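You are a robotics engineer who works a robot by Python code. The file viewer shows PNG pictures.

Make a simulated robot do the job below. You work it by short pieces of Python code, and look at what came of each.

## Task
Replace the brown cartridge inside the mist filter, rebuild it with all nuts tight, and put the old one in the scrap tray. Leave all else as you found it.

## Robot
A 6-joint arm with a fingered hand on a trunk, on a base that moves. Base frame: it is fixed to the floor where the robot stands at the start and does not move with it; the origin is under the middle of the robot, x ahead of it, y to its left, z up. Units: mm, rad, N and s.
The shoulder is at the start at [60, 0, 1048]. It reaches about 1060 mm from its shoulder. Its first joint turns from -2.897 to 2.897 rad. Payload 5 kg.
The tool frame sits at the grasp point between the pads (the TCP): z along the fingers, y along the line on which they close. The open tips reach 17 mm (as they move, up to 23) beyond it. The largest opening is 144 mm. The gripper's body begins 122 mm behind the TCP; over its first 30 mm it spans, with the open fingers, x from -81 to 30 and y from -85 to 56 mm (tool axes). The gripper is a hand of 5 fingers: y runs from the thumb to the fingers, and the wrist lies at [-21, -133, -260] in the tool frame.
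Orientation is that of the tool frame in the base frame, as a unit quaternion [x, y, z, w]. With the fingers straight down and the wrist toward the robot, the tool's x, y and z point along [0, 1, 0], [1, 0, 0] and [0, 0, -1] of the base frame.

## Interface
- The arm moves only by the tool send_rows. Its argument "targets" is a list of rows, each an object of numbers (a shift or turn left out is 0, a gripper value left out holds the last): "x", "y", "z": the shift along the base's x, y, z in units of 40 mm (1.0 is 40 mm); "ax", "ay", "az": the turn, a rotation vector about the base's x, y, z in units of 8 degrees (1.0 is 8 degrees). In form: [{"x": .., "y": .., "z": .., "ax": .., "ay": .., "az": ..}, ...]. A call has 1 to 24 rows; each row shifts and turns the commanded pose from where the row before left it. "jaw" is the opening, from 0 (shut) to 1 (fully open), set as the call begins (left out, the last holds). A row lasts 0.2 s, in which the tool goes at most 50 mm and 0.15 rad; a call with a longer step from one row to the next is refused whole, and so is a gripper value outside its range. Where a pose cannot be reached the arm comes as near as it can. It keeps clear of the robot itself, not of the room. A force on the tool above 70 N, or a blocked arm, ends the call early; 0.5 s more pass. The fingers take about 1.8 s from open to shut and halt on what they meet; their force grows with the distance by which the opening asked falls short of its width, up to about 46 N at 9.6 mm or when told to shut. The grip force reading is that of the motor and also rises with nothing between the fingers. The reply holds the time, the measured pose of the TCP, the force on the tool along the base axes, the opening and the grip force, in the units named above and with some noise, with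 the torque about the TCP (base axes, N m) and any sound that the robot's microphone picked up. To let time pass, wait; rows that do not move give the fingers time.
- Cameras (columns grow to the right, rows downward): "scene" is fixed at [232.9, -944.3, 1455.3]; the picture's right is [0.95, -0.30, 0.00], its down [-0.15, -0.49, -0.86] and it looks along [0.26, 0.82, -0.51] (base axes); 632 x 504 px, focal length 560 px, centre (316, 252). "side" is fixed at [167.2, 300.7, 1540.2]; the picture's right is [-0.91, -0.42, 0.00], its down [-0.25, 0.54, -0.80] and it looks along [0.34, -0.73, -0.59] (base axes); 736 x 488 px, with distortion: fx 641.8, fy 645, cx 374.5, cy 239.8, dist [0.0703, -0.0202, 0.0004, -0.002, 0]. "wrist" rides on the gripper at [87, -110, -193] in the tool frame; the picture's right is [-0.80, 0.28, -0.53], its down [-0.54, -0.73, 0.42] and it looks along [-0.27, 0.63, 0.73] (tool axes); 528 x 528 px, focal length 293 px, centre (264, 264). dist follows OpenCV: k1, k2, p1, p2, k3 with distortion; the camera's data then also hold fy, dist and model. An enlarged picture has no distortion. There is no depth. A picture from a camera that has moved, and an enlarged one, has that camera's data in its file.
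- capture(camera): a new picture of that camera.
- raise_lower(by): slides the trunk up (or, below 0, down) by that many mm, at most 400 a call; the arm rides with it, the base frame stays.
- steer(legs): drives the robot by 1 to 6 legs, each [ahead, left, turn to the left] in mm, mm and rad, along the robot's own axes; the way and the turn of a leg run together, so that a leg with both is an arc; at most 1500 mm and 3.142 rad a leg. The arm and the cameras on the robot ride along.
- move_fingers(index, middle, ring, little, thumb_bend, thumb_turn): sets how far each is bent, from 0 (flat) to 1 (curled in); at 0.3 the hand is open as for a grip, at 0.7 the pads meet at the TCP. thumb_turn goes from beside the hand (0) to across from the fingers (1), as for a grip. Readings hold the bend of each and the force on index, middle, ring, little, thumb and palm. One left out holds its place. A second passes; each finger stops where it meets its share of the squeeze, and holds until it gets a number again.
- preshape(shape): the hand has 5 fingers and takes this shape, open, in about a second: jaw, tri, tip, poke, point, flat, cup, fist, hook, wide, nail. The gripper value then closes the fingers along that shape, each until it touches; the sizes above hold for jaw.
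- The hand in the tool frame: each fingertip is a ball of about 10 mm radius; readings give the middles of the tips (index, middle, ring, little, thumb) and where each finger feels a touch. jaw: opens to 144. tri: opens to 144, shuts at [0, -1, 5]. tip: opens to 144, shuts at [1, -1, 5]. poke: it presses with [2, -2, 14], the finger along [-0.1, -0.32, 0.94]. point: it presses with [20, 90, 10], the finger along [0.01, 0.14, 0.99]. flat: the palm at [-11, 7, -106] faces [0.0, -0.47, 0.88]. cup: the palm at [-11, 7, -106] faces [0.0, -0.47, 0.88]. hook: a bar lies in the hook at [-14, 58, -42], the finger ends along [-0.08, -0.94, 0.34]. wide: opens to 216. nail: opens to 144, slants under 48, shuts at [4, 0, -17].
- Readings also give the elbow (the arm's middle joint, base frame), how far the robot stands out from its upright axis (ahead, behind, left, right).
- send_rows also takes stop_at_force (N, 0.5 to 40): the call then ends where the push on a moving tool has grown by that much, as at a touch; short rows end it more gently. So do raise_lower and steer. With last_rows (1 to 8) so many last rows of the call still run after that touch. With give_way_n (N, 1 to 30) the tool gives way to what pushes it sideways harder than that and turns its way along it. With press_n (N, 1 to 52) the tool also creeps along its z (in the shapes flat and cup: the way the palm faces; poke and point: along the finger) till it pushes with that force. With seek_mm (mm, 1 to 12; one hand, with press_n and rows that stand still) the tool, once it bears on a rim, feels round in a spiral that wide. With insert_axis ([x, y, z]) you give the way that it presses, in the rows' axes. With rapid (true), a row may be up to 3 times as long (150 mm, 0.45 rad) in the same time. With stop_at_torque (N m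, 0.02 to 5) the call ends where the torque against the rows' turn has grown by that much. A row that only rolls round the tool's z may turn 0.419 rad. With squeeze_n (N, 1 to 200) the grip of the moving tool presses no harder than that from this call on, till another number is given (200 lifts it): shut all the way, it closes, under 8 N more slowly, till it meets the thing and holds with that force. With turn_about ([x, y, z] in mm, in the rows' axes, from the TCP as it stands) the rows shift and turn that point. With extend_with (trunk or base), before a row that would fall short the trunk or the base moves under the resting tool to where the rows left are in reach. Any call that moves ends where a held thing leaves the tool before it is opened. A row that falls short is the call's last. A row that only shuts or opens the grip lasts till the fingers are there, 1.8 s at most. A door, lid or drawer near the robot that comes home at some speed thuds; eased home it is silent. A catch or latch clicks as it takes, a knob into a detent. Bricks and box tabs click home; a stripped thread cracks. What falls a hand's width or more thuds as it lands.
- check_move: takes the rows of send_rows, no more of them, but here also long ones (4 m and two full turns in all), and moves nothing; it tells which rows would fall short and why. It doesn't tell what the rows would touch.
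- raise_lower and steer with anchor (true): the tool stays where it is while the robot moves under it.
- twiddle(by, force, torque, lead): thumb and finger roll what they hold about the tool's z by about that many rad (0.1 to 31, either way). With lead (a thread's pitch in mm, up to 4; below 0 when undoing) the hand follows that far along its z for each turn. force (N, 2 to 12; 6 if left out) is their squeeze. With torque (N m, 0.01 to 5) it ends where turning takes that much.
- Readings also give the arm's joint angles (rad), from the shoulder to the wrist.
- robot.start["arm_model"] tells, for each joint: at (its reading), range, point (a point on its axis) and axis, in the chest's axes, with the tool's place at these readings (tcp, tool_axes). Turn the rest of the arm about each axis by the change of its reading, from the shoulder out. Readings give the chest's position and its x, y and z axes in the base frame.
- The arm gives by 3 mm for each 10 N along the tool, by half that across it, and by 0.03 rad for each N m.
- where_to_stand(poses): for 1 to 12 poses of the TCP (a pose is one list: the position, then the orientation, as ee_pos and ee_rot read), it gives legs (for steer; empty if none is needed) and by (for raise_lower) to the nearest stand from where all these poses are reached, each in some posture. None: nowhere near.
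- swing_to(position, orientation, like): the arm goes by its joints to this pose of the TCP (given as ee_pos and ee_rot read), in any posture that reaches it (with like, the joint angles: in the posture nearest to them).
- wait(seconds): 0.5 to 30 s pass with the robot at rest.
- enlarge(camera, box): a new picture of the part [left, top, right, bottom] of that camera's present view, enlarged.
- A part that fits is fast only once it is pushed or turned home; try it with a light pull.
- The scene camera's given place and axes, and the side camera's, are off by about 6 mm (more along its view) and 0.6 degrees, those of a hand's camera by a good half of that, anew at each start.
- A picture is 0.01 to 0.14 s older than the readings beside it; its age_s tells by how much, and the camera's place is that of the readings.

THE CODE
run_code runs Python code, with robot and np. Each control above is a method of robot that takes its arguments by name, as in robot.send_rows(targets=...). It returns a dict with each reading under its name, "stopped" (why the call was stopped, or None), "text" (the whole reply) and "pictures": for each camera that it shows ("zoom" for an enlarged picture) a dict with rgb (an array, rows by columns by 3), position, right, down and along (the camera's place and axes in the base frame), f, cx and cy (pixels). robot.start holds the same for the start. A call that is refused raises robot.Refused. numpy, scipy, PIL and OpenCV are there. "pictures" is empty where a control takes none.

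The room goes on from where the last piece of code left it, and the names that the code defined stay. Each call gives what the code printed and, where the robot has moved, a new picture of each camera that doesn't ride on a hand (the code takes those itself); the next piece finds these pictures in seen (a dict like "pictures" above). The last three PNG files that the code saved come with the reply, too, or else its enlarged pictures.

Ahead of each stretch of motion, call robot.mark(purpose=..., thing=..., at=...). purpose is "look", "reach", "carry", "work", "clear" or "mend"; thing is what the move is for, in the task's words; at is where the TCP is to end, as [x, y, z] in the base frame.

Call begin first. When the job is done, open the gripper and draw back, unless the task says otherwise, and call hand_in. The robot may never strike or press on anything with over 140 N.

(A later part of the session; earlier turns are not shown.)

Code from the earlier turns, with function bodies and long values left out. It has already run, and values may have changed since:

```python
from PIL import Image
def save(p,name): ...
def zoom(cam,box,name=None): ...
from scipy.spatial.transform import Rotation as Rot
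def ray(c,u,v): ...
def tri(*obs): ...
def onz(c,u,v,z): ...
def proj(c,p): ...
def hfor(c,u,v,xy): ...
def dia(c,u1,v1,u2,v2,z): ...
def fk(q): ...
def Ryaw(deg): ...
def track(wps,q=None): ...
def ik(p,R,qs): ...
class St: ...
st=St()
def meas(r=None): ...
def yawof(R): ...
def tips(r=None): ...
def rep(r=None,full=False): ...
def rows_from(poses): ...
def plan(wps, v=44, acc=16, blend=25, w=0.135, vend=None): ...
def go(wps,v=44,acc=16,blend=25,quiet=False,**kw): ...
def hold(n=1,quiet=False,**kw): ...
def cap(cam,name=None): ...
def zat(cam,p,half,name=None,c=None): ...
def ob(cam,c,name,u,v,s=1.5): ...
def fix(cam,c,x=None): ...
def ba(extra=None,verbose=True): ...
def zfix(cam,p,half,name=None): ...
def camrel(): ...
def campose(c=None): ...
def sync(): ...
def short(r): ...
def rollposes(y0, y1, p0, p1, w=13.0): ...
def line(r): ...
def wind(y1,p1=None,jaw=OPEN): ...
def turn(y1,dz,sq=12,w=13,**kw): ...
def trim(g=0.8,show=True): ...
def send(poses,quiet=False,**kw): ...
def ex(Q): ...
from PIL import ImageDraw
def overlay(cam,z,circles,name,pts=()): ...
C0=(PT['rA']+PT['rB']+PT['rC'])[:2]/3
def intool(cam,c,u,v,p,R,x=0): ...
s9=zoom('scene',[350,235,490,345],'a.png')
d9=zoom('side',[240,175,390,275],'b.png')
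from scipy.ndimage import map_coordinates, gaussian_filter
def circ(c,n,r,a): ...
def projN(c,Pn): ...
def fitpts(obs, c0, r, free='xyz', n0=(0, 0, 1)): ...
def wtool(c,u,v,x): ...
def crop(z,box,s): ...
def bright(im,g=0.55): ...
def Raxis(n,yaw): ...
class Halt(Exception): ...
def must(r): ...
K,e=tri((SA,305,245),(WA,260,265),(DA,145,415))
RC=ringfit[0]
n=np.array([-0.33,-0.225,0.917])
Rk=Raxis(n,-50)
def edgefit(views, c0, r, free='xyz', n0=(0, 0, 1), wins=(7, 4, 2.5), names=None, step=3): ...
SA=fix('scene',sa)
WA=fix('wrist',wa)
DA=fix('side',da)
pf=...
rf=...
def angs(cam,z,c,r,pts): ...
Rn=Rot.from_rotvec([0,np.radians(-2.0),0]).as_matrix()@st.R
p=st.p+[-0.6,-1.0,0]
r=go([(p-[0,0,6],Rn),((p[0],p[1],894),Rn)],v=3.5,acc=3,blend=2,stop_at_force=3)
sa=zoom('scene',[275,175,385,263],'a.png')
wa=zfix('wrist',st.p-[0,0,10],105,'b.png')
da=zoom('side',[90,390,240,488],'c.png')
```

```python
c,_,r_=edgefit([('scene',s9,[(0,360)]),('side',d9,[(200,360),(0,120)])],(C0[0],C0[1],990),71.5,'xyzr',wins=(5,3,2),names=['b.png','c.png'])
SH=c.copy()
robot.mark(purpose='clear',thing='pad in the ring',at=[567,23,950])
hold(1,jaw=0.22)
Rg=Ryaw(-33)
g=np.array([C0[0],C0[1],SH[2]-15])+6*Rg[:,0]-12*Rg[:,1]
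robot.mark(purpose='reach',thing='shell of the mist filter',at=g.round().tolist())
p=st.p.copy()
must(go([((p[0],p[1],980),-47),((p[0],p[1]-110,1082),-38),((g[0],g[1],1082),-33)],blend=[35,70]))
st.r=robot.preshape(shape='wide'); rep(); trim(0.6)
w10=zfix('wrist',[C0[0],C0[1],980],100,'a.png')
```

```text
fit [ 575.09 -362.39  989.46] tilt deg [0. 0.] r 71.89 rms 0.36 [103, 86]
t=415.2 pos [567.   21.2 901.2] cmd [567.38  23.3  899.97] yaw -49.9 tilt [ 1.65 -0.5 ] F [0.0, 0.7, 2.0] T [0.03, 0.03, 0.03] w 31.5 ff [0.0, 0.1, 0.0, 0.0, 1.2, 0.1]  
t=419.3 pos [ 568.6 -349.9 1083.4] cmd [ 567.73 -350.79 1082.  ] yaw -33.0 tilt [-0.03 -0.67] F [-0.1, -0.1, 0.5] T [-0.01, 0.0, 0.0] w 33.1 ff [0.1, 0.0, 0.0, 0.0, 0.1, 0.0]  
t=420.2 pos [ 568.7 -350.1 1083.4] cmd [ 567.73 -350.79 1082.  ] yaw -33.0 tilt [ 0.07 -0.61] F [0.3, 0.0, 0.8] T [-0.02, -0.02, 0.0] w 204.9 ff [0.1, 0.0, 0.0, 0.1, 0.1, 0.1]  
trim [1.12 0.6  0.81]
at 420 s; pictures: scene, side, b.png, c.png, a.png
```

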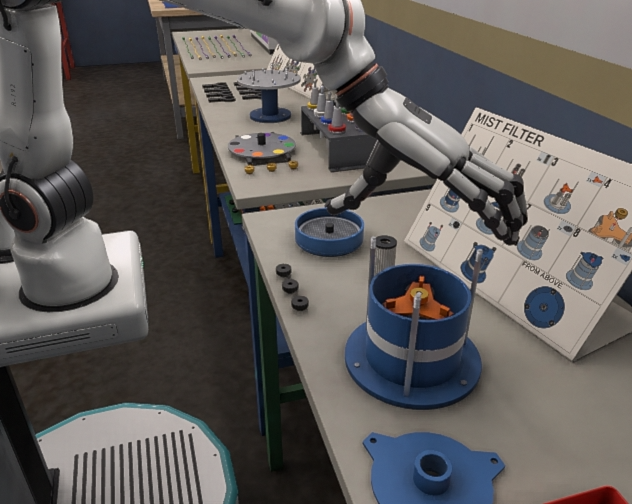

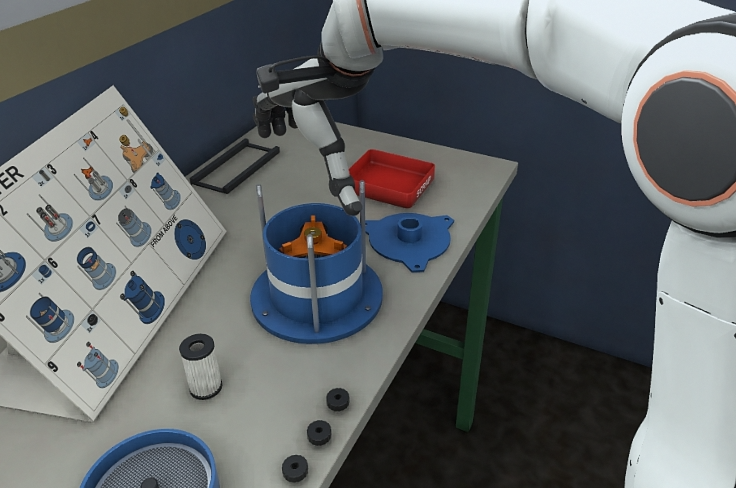

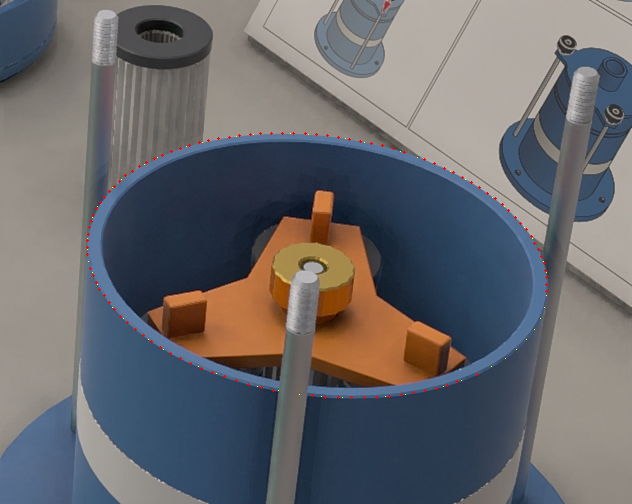

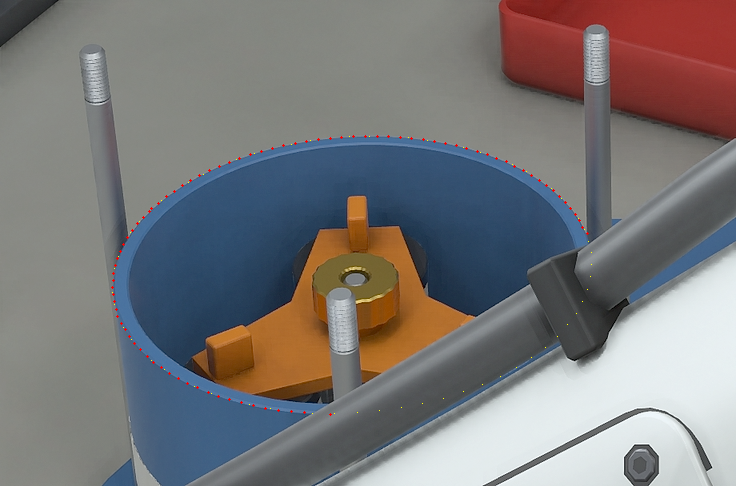

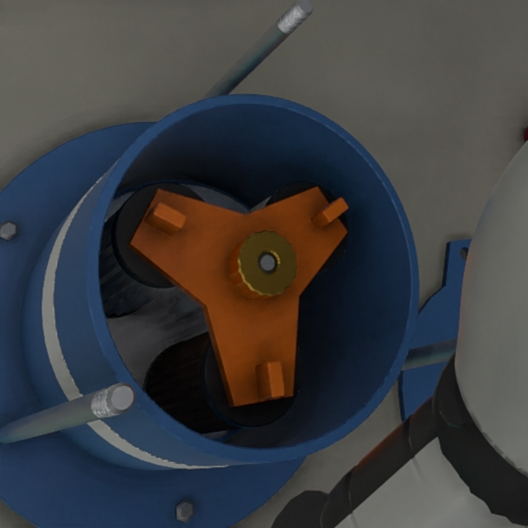

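```python
def trimR(g=0.8):
    _,R1=meas(); _,R2=campose(); e=(Rot.from_matrix(R1@st.R.T).as_rotvec()+Rot.from_matrix(R2@st.R.T).as_rotvec())/2
    st.R=Rot.from_rotvec(g*e).as_matrix()@st.R; print('trimR',np.degrees(e))
trimR()
g=np.array([SH[0],SH[1],SH[2]-15])+6*Rg[:,0]-12*Rg[:,1]
must(go([(g+[0,0,40]+3*Rg[:,1],-33)],v=22,acc=8,jaw=0.83,squeeze_n=24))
must(go([(g+[0,0,8]+3*Rg[:,1],-33),(g,-33)],v=5,acc=4,blend=6,stop_at_force=6)); print(st.r['fingertips'],st.r['bend'])
st.r=robot.move_fingers(index=0.5,middle=0.5,ring=0.5,thumb_bend=0.58); short(st.r); print(st.r['fingertips'],st.r['bend'])
s8=zoom('scene',[340,215,510,350],'a.png'); d8=zoom('side',[235,150,395,280],'b.png'); w8=zoom('wrist',[120,190,400,470],'c.png')
```

```text
trimR [-0.61 -0.03  0.02]
t=422.0 pos [ 571.4 -351.2 1014. ] cmd [ 570.81 -352.46 1014.46] yaw -32.8 tilt [-0.26 -0.01] F [0.0, 0.0, -0.4] T [0.02, 0.01, 0.03] w 179.7 ff [0.0, 0.0, 0.0, 0.1, 0.0, 0.1]  
t=424.2 pos [ 568.1 -350.   974.8] cmd [ 568.29 -350.83  974.46] yaw -32.8 tilt [-0.26 -0.01] F [0.4, 0.1, -0.8] T [0.02, -0.01, -0.01] w 178.4 ff [0.0, 0.0, 0.0, 0.0, 0.0, 0.1]  
[[9.3, 99.2, -6.3], [-15.5, 100.1, -5.6], [-39.9, 100.8, -11.0], [-62.5, 97.2, -39.2], [0.3, -100.5, -8.1]] [0.24, 0.24, 0.22, 0.15, 0.0, 1.0]
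clock: 425.4; ee_pos: [571.8, -352.2, 976.3]; wrist_force: [8.0, -7.1, 2.2]; mean force: [4.37, -2.82, 0.58]; torque: [-0.01, 0.04, 0.31]; width: 146.7; finger forces: [7.2, 5.9, 7.2, 0.1, 11.4, 0.0]; touch: [[9.9, 77.0, -10.6], [-13.8, 77.5, 1.8], [-37.9, 70.7, -1.7], -, [-15.8, -63.9, -13.5]] | yaw -32.5 tilt [-0.04 -0.41] | stopped None
[[10.0, 85.4, 0.2], [-16.1, 84.9, 1.8], [-41.1, 76.0, -2.0], [-62.5, 97.2, -39.2], [-19.8, -74.3, 1.5]] [0.31, 0.29, 0.34, 0.15, 0.33, 1.0]
at 425 s; pictures: scene, side, a.png, b.png, c.png
```

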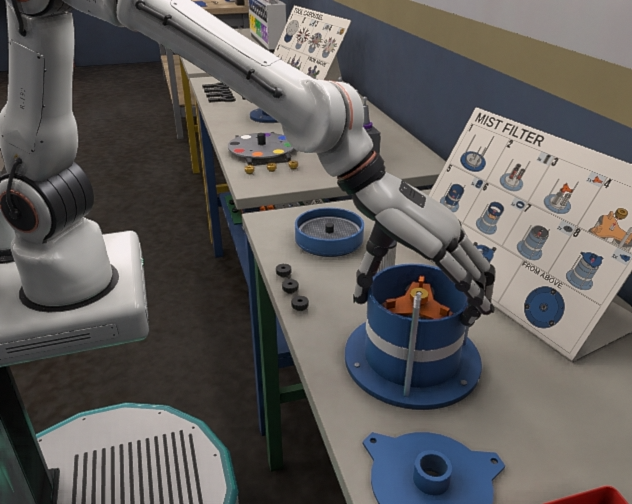

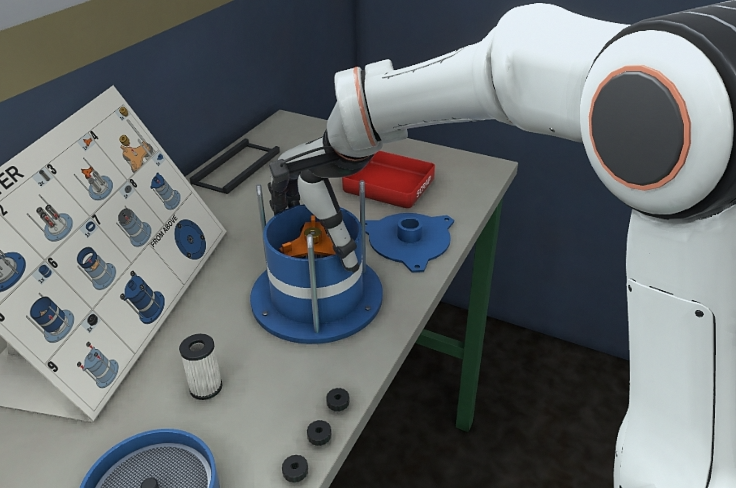

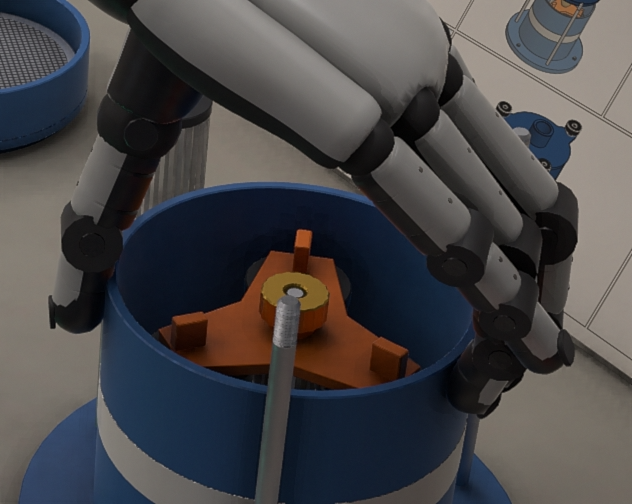

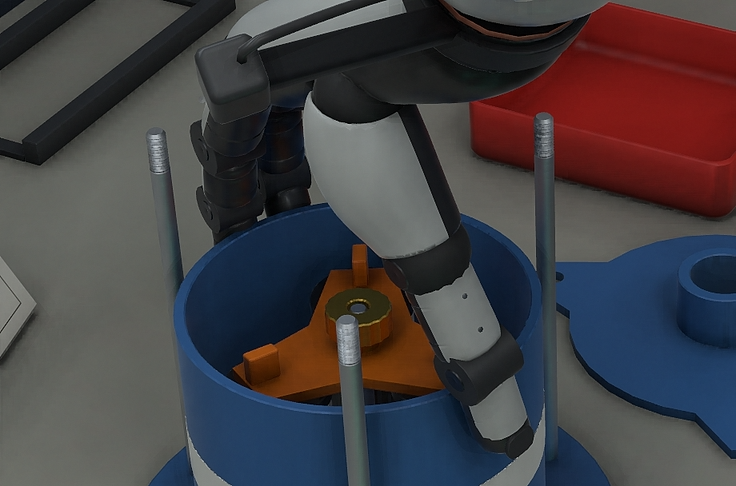

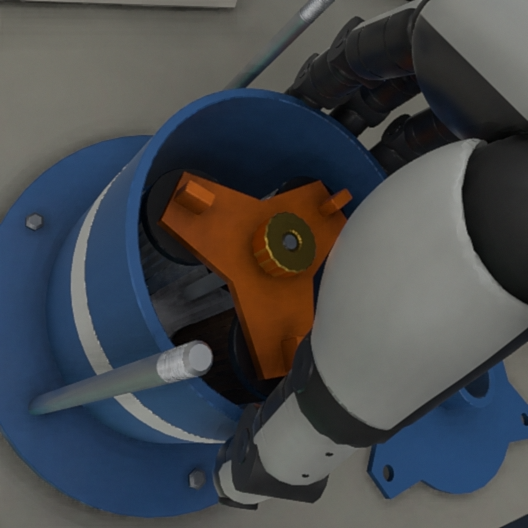

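```python
st.r=robot.wait(seconds=1.0); short(st.r); print(st.r['fingertips'],st.r['bend'])
```

```text
clock: 426.4; ee_pos: [569.4, -352.7, 977.3]; wrist_force: [6.5, -7.9, 4.1]; mean force: [6.38, -7.26, 3.42]; torque: [0.07, 0.12, 0.26]; width: 147.6; finger forces: [8.0, 6.5, 7.7, 0.0, 13.9, 0.0]; touch: [[10.6, 76.8, -8.8], [-14.4, 78.0, 1.7], [-37.9, 70.5, -1.8], -, [-15.2, -63.8, -12.8]] | yaw -32.3 tilt [-0.35 -0.32] | stopped None
[[11.2, 84.6, 0.0], [-16.1, 84.9, 1.8], [-41.1, 76.0, -2.0], [-62.5, 97.2, -39.2], [-19.2, -75.6, 2.0]] [0.31, 0.29, 0.34, 0.15, 0.32, 1.0]
at 426 s; pictures: scene, side
```

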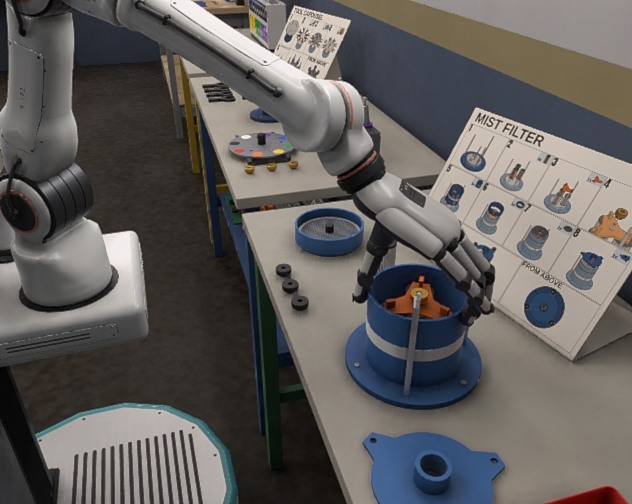

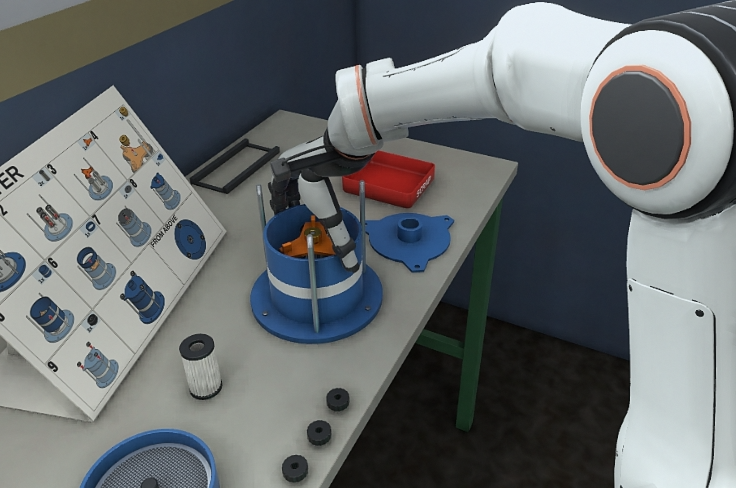

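```python
robot.mark(purpose='mend',thing='grip on the shell',at=[561,-351,975])
r=hold(1,jaw=0.83,squeeze_n=20); print(r['fingertips'])
s8=zoom('scene',[350,235,490,345]); d8=zoom('side',[240,175,390,275])
c,_,_=edgefit([('scene',s8,[(95,290)]),('side',d8,[(0,130),(280,360)])],SH,71.9,'xy',wins=(8,4,2))
trim(0.5)
g=np.array([c[0],c[1],SH[2]-15.5])+2*Rg[:,0]-18.5*Rg[:,1]
r=go([(g,-33)],v=3,acc=3); print(r['fingertips'])
st.r=robot.move_fingers(thumb_bend=0.62,thumb_turn=1.0); short(st.r); print(st.r['fingertips'],st.r['bend'])
s8=zoom('scene',[340,215,510,350],'a.png'); d8=zoom('side',[235,150,395,280],'b.png'); w8=zoom('wrist',[120,190,400,470],'c.png')
```

```text
t=427.0 pos [ 570.  -352.4  976.2] cmd [ 568.29 -350.83  974.46] yaw -32.6 tilt [-0.1  -0.06] F [2.8, -3.4, 1.3] T [-0.08, -0.04, -0.05] w 148.6 ff [1.7, 1.3, 1.8, 0.0, 0.0, 0.0]  
[[10.7, 88.3, -0.7], [-15.8, 89.0, 0.5], [-42.0, 78.1, -2.8], [-62.1, 97.7, -40.0], [-19.2, -75.6, 2.0]]
fit [ 574.13 -361.7   989.46] tilt deg [0. 0.] r 71.90 rms 0.49 [41, 58]
trim [ 0.45 -0.18  0.58]
t=428.5 pos [ 559.7 -348.9  973.9] cmd [ 559.7  -349.95  973.96] yaw -32.8 tilt [-0.2  -0.11] F [1.7, -0.7, -0.5] T [-0.02, 0.03, 0.05] w 179.6 ff [1.3, 0.0, 0.1, 0.0, 0.0, 0.0]  
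[[9.2, 99.5, -7.4], [-16.4, 100.7, -6.3], [-39.0, 100.5, -11.3], [-60.6, 97.9, -37.9], [0.4, -100.2, -8.8]]
clock: 429.8; ee_pos: [559.4, -348.4, 973.6]; wrist_force: [0.0, 0.3, 0.2]; mean force: [0.97, -0.19, 0.18]; torque: [-0.03, 0.02, -0.04]; width: 147.9; finger forces: [1.6, 0.1, 0.1, 0.1, 1.4, 0.0]; touch: [[8.4, 89.3, -17.1], -, -, -, [-3.8, -50.5, -0.2]] | yaw -32.8 tilt [-0.31  0.09] | stopped None
[[9.2, 99.5, -7.4], [-16.4, 100.7, -6.3], [-39.0, 100.5, -11.3], [-60.6, 97.9, -37.9], [-5.3, -62.5, 7.8]] [0.23, 0.24, 0.22, 0.14, 0.14, 1.0]
at 430 s; pictures: scene, side, a.png, b.png, c.png
```

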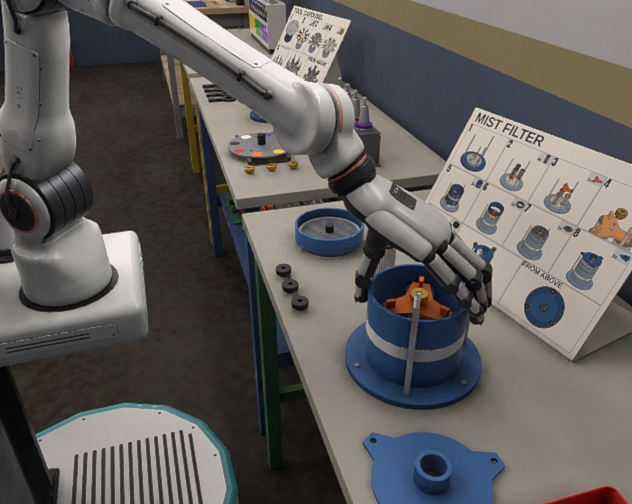

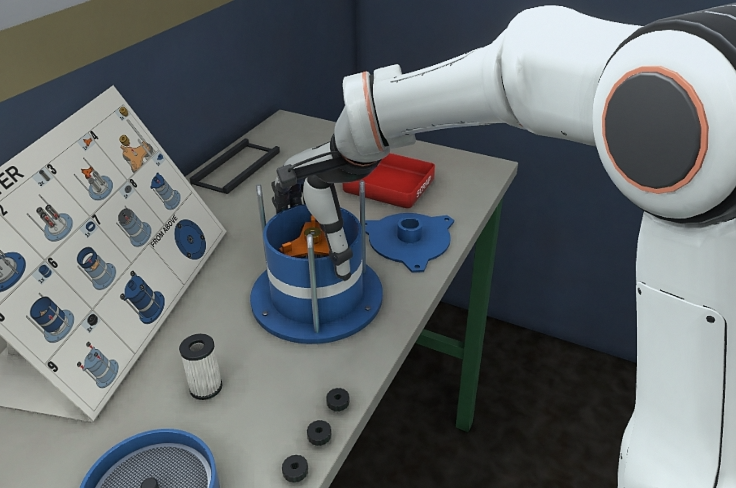

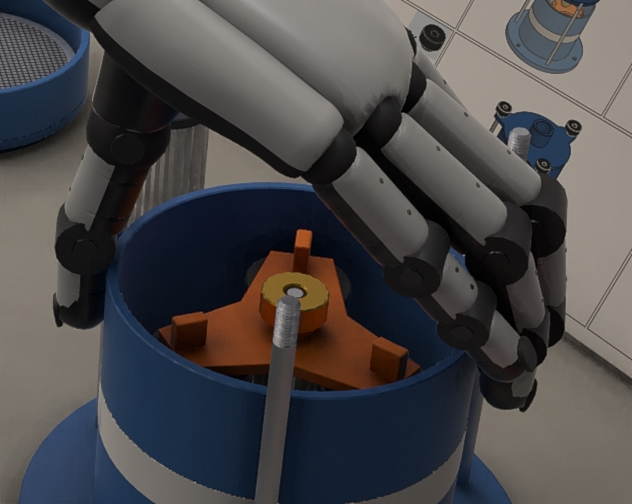

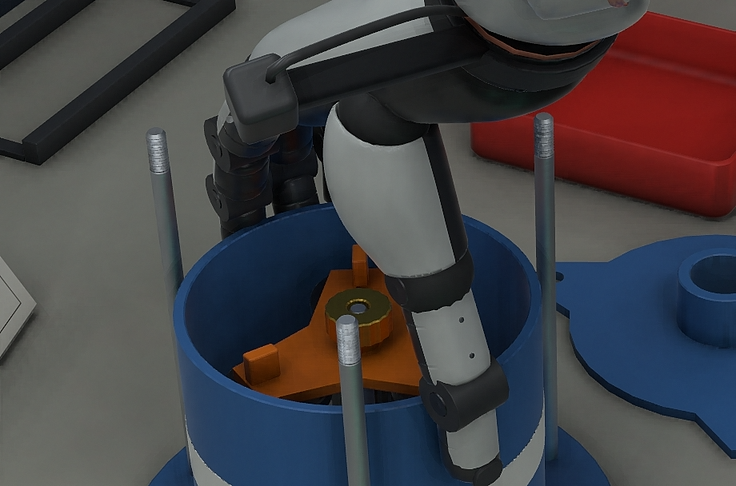

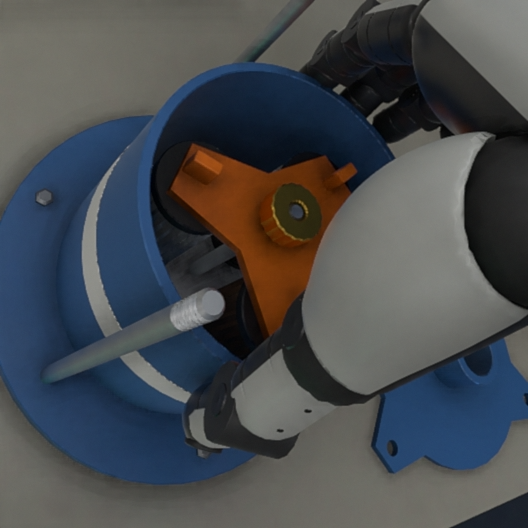

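```python
st.r=robot.wait(seconds=1.5); short(st.r); print(st.r['fingertips'],st.r['bend'])
s8=zoom('scene',[340,215,510,350],'a.png')
```

```text
clock: 431.3; ee_pos: [559.6, -348.8, 973.8]; wrist_force: [0.6, -1.0, 0.1]; mean force: [0.85, 0.08, -0.21]; torque: [-0.01, -0.02, 0.03]; width: 149.6; finger forces: [1.0, 0.0, 0.1, 0.1, 0.1, 0.0]; touch: [[9.1, 89.8, -17.9], -, -, -, -] | yaw -32.8 tilt [-0.36 -0.06] | stopped None
[[9.2, 99.5, -7.4], [-16.4, 100.7, -6.3], [-39.0, 100.5, -11.3], [-60.6, 97.9, -37.9], [-14.3, -62.2, 5.0]] [0.23, 0.24, 0.22, 0.14, 0.15, 1.0]
at 431 s; pictures: scene, side, a.png
```

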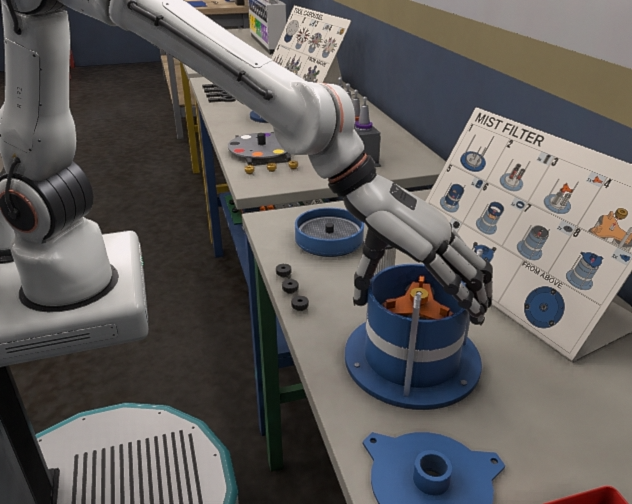

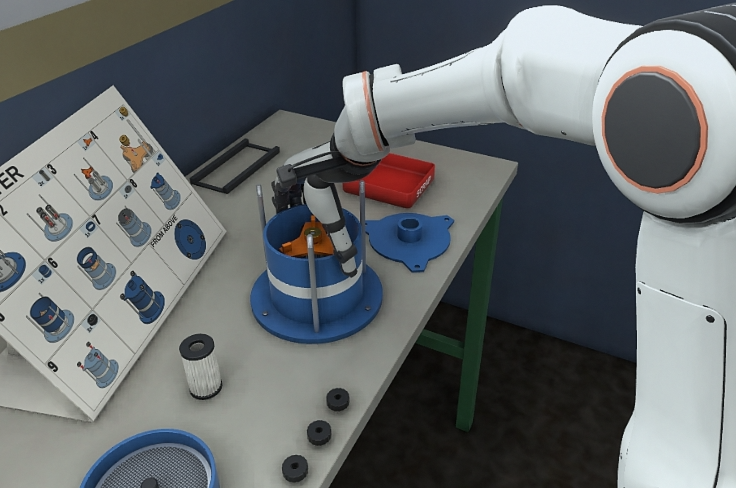

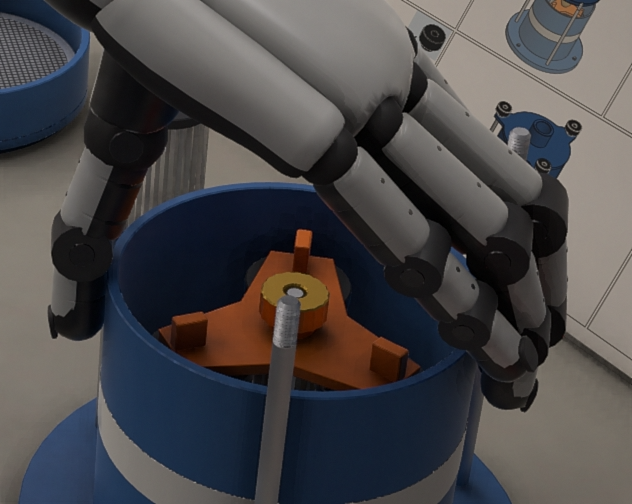

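```python
st.r=robot.move_fingers(thumb_bend=0.385,thumb_turn=1.0); short(st.r); print(st.r['fingertips'],st.r['bend'])
g=np.array([c[0],c[1],SH[2]-17.5])+7*Rg[:,0]-18*Rg[:,1]
r=go([(g,-33)],v=3,acc=3); print(r['fingertips'])
s8=zoom('scene',[340,215,510,350],'a.png')
```

```text
clock: 432.3; ee_pos: [559.7, -348.8, 973.8]; wrist_force: [0.8, -0.1, 0.2]; mean force: [0.8, -0.12, 0.24]; torque: [-0.03, -0.01, 0.02]; width: 171.0; finger forces: [1.1, 0.1, 0.1, 0.0, 0.0, 0.1]; touch: [[8.4, 90.6, -17.2], -, -, -, -] | yaw -32.8 tilt [-0.36 -0.06] | stopped None
[[9.2, 99.5, -7.4], [-16.4, 100.7, -6.3], [-39.0, 100.5, -11.3], [-60.6, 97.9, -37.9], [-2.2, -84.9, 1.1]] [0.23, 0.24, 0.22, 0.14, 0.13, 1.0]
t=433.3 pos [ 561.9 -345.9  971.2] cmd [ 562.85 -346.03  971.96] yaw -32.9 tilt [-0.36 -0.06] F [1.8, -0.8, 0.2] T [0.03, 0.03, -0.02] w 171.0 ff [0.8, 0.4, 0.0, 0.1, 0.0, 0.0]  
[[9.2, 99.5, -7.4], [-16.4, 100.7, -6.3], [-39.0, 100.5, -11.3], [-60.6, 97.9, -37.9], [-1.6, -85.4, 0.8]]
at 433 s; pictures: scene, side, a.png
```

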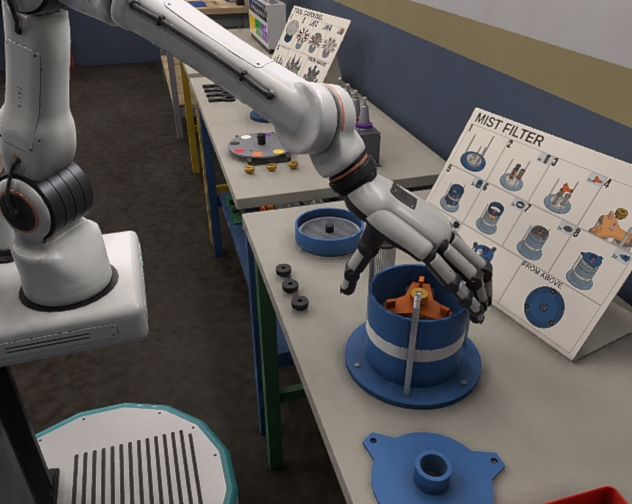

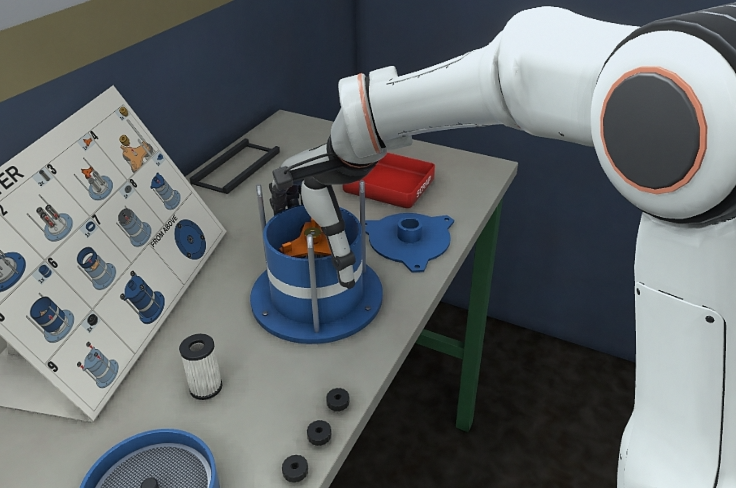

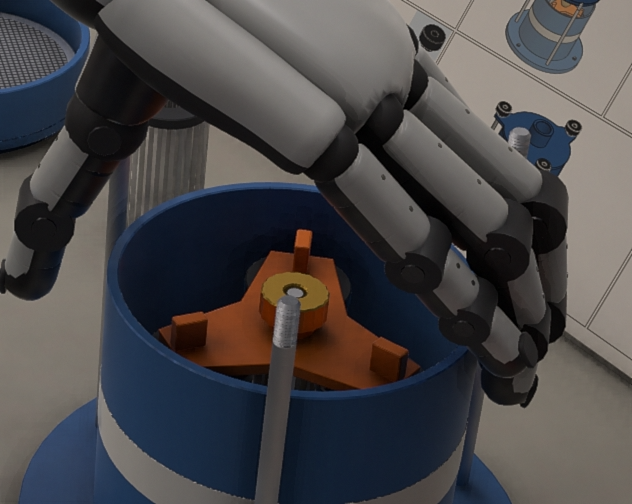

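```python
st.r=robot.move_fingers(index=0.42,middle=0.42,ring=0.42,thumb_bend=0.47,thumb_turn=1.0); short(st.r); print(st.r['fingertips'],st.r['bend'])
st.r=robot.wait(seconds=1.0); short(st.r); print(st.r['fingertips'],st.r['bend'])
s8=zoom('scene',[340,215,510,350],'a.png'); w8=zoom('wrist',[120,190,400,470],'c.png')
```

```text
clock: 434.5; ee_pos: [564.9, -348.6, 973.8]; wrist_force: [9.8, -6.7, 1.9]; mean force: [5.25, -4.5, 1.49]; torque: [-0.05, -0.08, 0.05]; width: 160.7; finger forces: [4.3, 2.6, 4.5, 0.0, 0.0, 0.0]; touch: [[10.4, 83.4, -16.0], [-13.6, 86.6, -0.6], [-37.3, 78.8, -5.2], -, -] | yaw -32.6 tilt [ 0.01 -0.26] | stopped None
[[9.8, 94.1, -2.9], [-16.1, 94.3, 0.5], [-40.4, 84.4, -4.7], [-60.6, 97.9, -37.9], [-4.8, -82.6, 1.4]] [0.27, 0.26, 0.29, 0.14, 0.16, 0.99]
clock: 435.5; ee_pos: [564.8, -348.7, 973.9]; wrist_force: [8.4, -7.5, 1.5]; mean force: [8.93, -7.42, 1.78]; torque: [-0.1, 0.0, 0.05]; width: 156.6; finger forces: [4.6, 2.6, 5.0, 0.0, 0.1, 0.0]; touch: [[10.3, 85.9, -15.7], [-14.2, 85.9, -0.3], [-35.8, 79.1, -5.0], -, -] | yaw -32.6 tilt [ 0.06 -0.36] | stopped None
[[9.8, 94.1, -2.9], [-16.1, 94.3, 0.5], [-40.3, 86.4, -4.9], [-60.6, 97.9, -37.9], [-3.7, -77.1, 3.1]] [0.27, 0.26, 0.29, 0.14, 0.22, 0.99]
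at 435 s; pictures: scene, side, a.png, c.png
```

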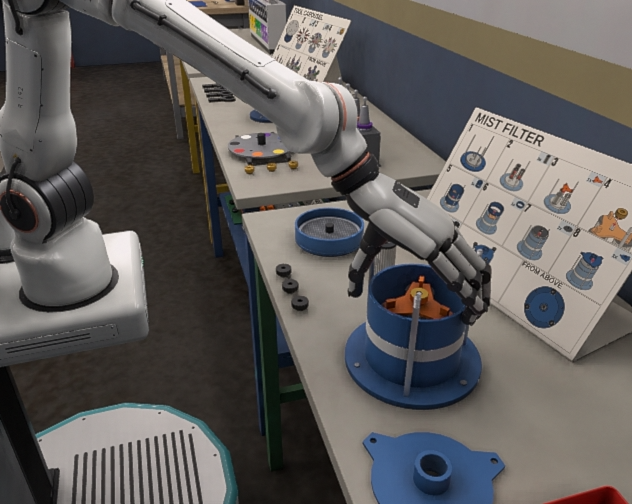

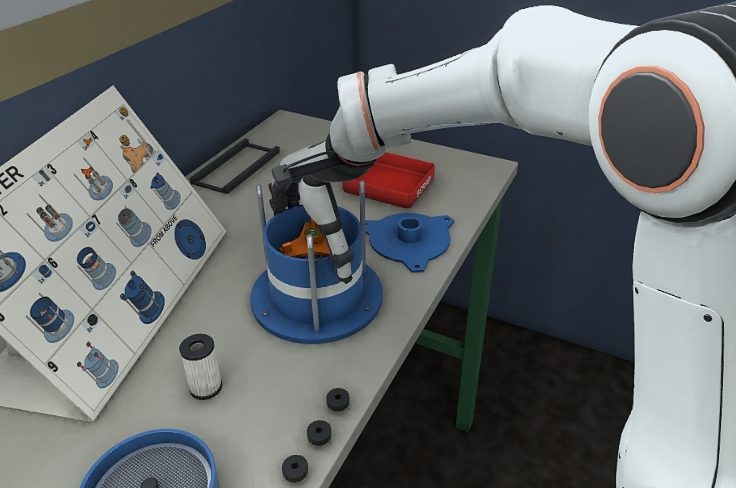

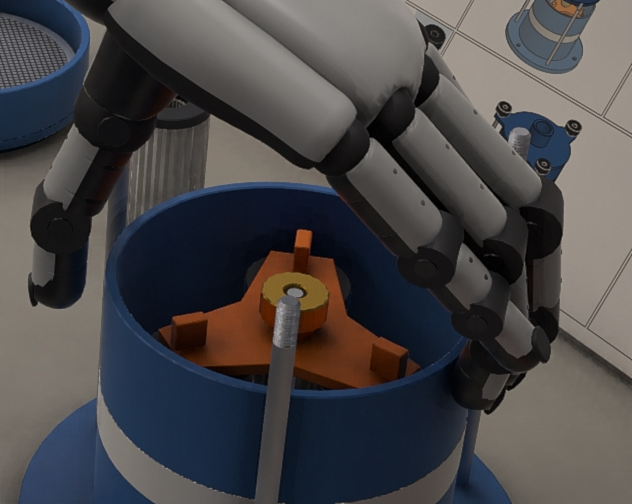

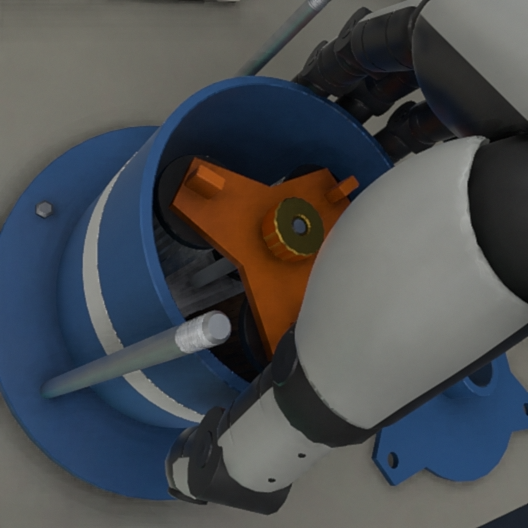

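```python
for k in range(2):
    st.r=robot.wait(seconds=2.0); short(st.r); print(st.r['fingertips'],st.r['bend'])
s8=zoom('scene',[340,215,510,350],'a.png'); w8=zoom('wrist',[120,190,400,470],'c.png')
```

```text
clock: 437.5; ee_pos: [564.9, -348.6, 974.0]; wrist_force: [9.2, -7.2, 1.8]; mean force: [8.77, -7.15, 2.0]; torque: [-0.07, 0.0, 0.07]; width: 153.9; finger forces: [5.4, 2.1, 5.4, 0.1, 0.1, 0.0]; touch: [[9.2, 84.6, -16.4], [-14.3, 85.0, 0.8], [-37.5, 79.0, -4.4], -, -] | yaw -32.6 tilt [ 0.06 -0.36] | stopped None
[[8.8, 92.2, -3.0], [-15.8, 93.6, 0.7], [-40.0, 85.1, -5.5], [-60.6, 97.9, -37.9], [-3.7, -75.4, 3.7]] [0.27, 0.26, 0.29, 0.14, 0.25, 0.99]
clock: 439.5; ee_pos: [564.8, -348.8, 974.1]; wrist_force: [8.4, -6.7, 2.4]; mean force: [8.83, -7.43, 2.26]; torque: [-0.13, -0.01, 0.01]; width: 152.4; finger forces: [6.4, 0.8, 5.7, 0.0, 0.0, 0.0]; touch: [[8.8, 84.0, -16.4], [-15.0, 85.4, 3.1], [-35.8, 78.3, -5.4], -, -] | yaw -32.5 tilt [ 0.18 -0.56] | stopped None
[[8.8, 92.2, -3.0], [-17.1, 94.0, 3.1], [-40.0, 85.1, -5.5], [-60.6, 97.9, -37.9], [-2.7, -74.0, 3.8]] [0.27, 0.25, 0.29, 0.14, 0.28, 0.99]
at 439 s; pictures: scene, side, a.png, c.png
```

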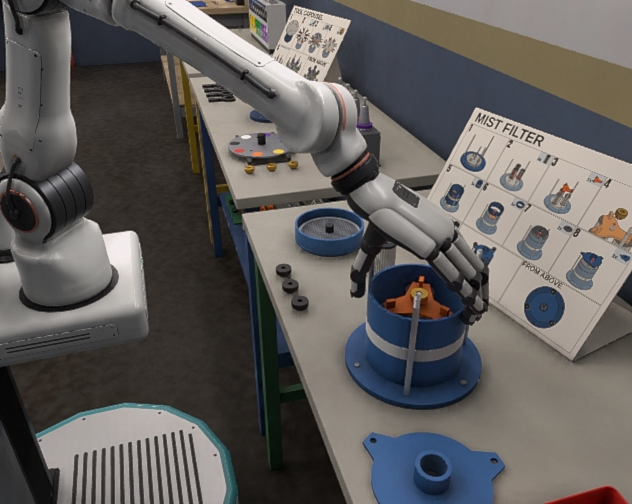

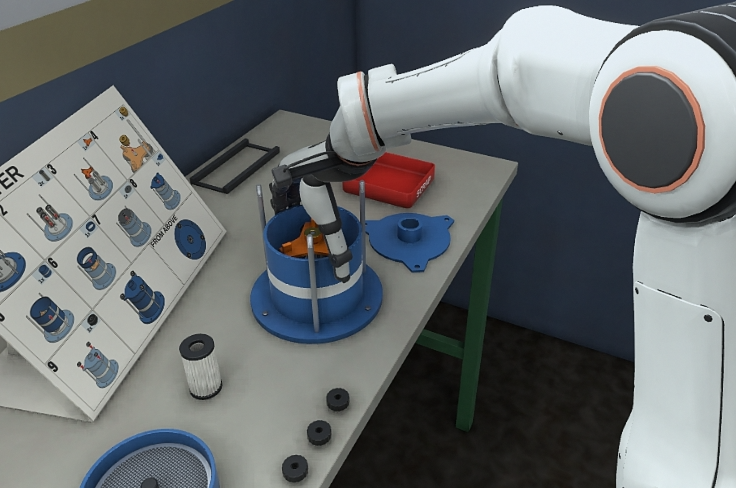

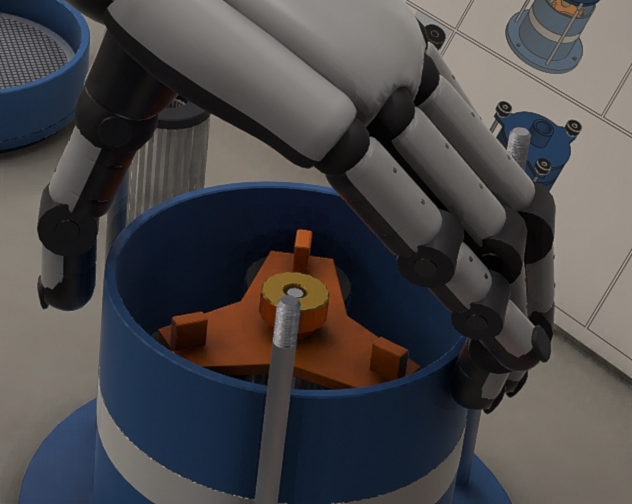

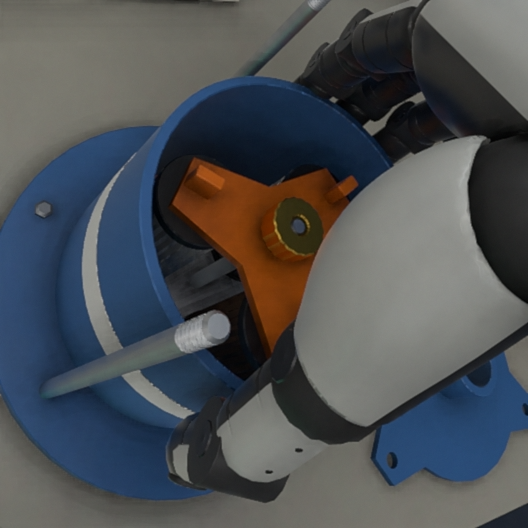

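```python
print(st.r['finger_force'])
st.r=robot.move_fingers(index=0.42,middle=0.42,ring=0.42,thumb_bend=0.5,thumb_turn=1.0); short(st.r); print(st.r['fingertips'],st.r['bend'],st.r['finger_force'])
st.r=robot.wait(seconds=2.0); short(st.r); print(st.r['fingertips'],st.r['bend'],st.r['finger_force'])
s8=zoom('scene',[340,215,510,350],'a.png'); w8=zoom('wrist',[120,190,400,470],'c.png')
```

```text
6.6
clock: 440.7; ee_pos: [566.9, -349.7, 975.6]; wrist_force: [11.0, -10.3, 3.3]; mean force: [10.2, -8.49, 3.2]; torque: [-0.09, -0.16, 0.07]; width: 147.6; finger forces: [6.0, 4.6, 5.1, 0.0, 0.5, 0.0]; touch: [[9.9, 82.4, -15.3], [-13.9, 82.7, 4.2], [-35.9, 77.4, -3.3], -, [-2.6, -59.3, 2.8]] | yaw -32.6 tilt [ 0.43 -0.55] | stopped None
[[9.6, 92.1, -2.3], [-15.8, 92.2, 5.4], [-39.8, 82.9, -2.9], [-60.6, 97.9, -37.9], [-3.3, -70.4, 5.0]] [0.27, 0.26, 0.3, 0.14, 0.33, 0.99] 8.2
clock: 442.7; ee_pos: [566.7, -349.7, 975.4]; wrist_force: [10.8, -9.3, 2.8]; mean force: [11.63, -9.52, 3.42]; torque: [-0.16, -0.1, 0.03]; width: 153.8; finger forces: [6.5, 4.8, 5.0, 0.0, 0.1, 0.0]; touch: [[8.9, 83.7, -15.2], [-14.1, 83.4, 4.9], [-36.5, 76.4, -2.9], -, -] | yaw -32.6 tilt [ 0.39 -0.7 ] | stopped None
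[[9.3, 91.9, -1.9], [-15.8, 92.2, 5.4], [-40.1, 84.6, -3.3], [-60.6, 97.9, -37.9], [-2.1, -77.4, 3.1]] [0.27, 0.26, 0.3, 0.14, 0.35, 0.99] 8.3
at 443 s; pictures: scene, side, a.png, c.png
```

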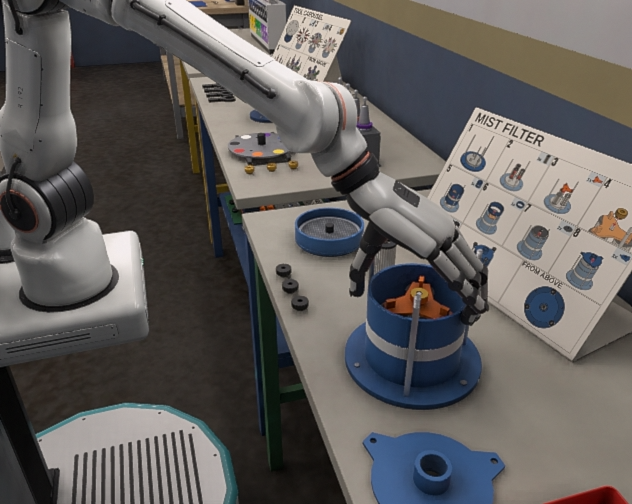

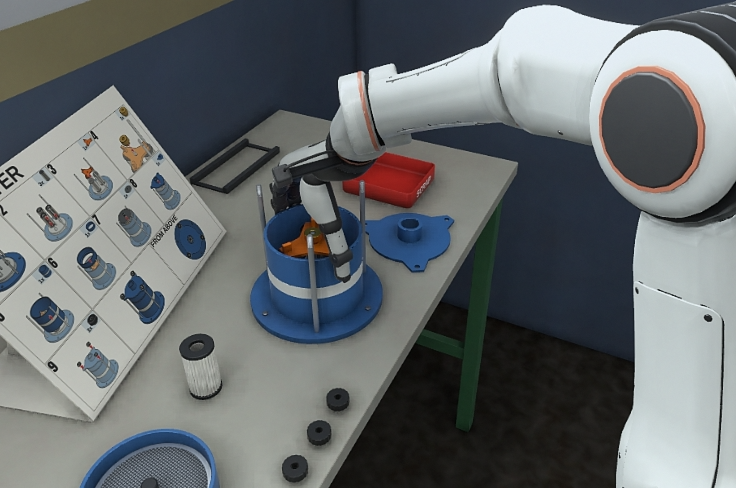

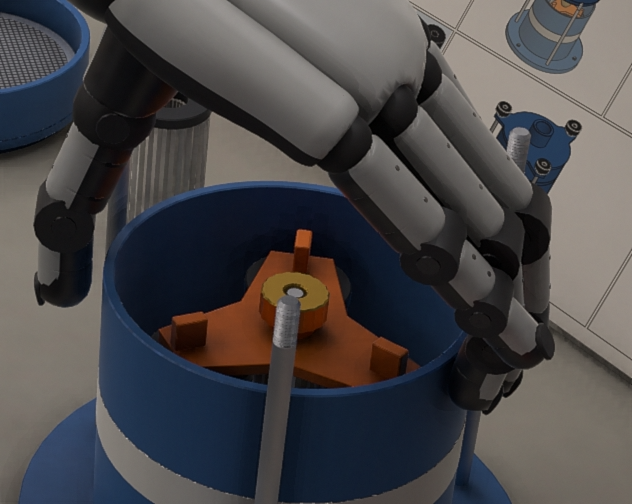

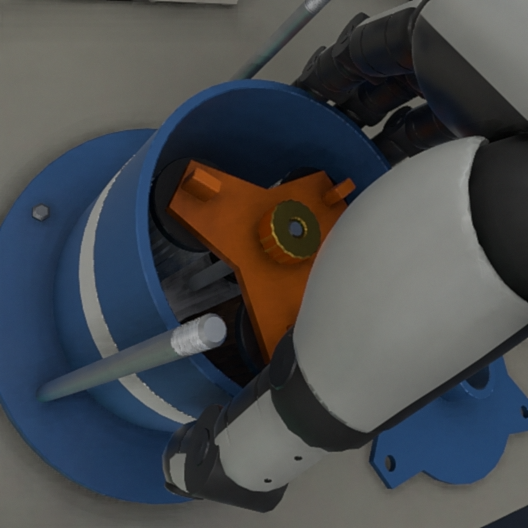

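```python
g=np.array([c[0],c[1],SH[2]-13.5])+3*Rg[:,0]-15*Rg[:,1]
r=send([(st.p.copy(),st.R.copy())]*3+plan([(g,-33)],v=3,acc=3)+[(g,Rg)]*2,jaw=0.81,squeeze_n=20); print(r['fingertips'],r['bend'])
r=hold(8,jaw=0.47); short(r); print(r['fingertips'],r['bend'],r['finger_force'])
s8=zoom('scene',[340,215,510,350],'a.png'); w8=zoom('wrist',[120,190,400,470],'c.png')
```

```text
t=445.3 pos [ 562.7 -350.1  976.2] cmd [ 563.18 -351.02  975.96] yaw -32.5 tilt [-0.36 -0.06] F [1.8, -1.0, -0.3] T [0.04, 0.04, 0.04] w 174.6 ff [1.9, 0.5, 0.1, 0.0, 0.0, 0.0]  
[[9.6, 97.0, -5.3], [-16.5, 96.3, -3.7], [-39.1, 97.5, -8.3], [-60.8, 95.0, -36.9], [-0.6, -98.5, -7.1]] [0.25, 0.25, 0.23, 0.16, 0.0, 1.0]
t=449.1 pos [ 562.1 -351.1  977. ] cmd [ 563.18 -351.02  975.96] yaw -32.5 tilt [ 0.01 -0.26] F [2.4, -2.2, 1.6] T [-0.12, -0.1, -0.01] w 143.2 ff [11.2, 4.9, 0.6, 0.0, 14.0, 0.0]  
clock: 449.1; ee_pos: [562.1, -351.1, 977.0]; wrist_force: [2.4, -2.2, 1.6]; mean force: [1.86, -1.89, 1.18]; torque: [-0.12, -0.1, -0.01]; width: 143.2; finger forces: [11.2, 4.9, 0.6, 0.0, 14.0, 0.0]; touch: [[7.4, 86.0, -13.6], [-14.3, 85.7, -2.3], [-35.1, 79.6, -2.7], -, [1.5, -56.3, 4.6]]; joints allow a turn about the tool's z of: [0.0, 0.0] | yaw -32.5 tilt [ 0.01 -0.26] | stopped None
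[[8.1, 95.2, -3.9], [-16.3, 94.1, -2.4], [-39.1, 88.0, -2.5], [-62.2, 86.3, -29.8], [-0.7, -64.6, 5.1]] [0.26, 0.26, 0.28, 0.25, 0.38, 0.98] 20.3
at 449 s; pictures: scene, side, a.png, c.png
```

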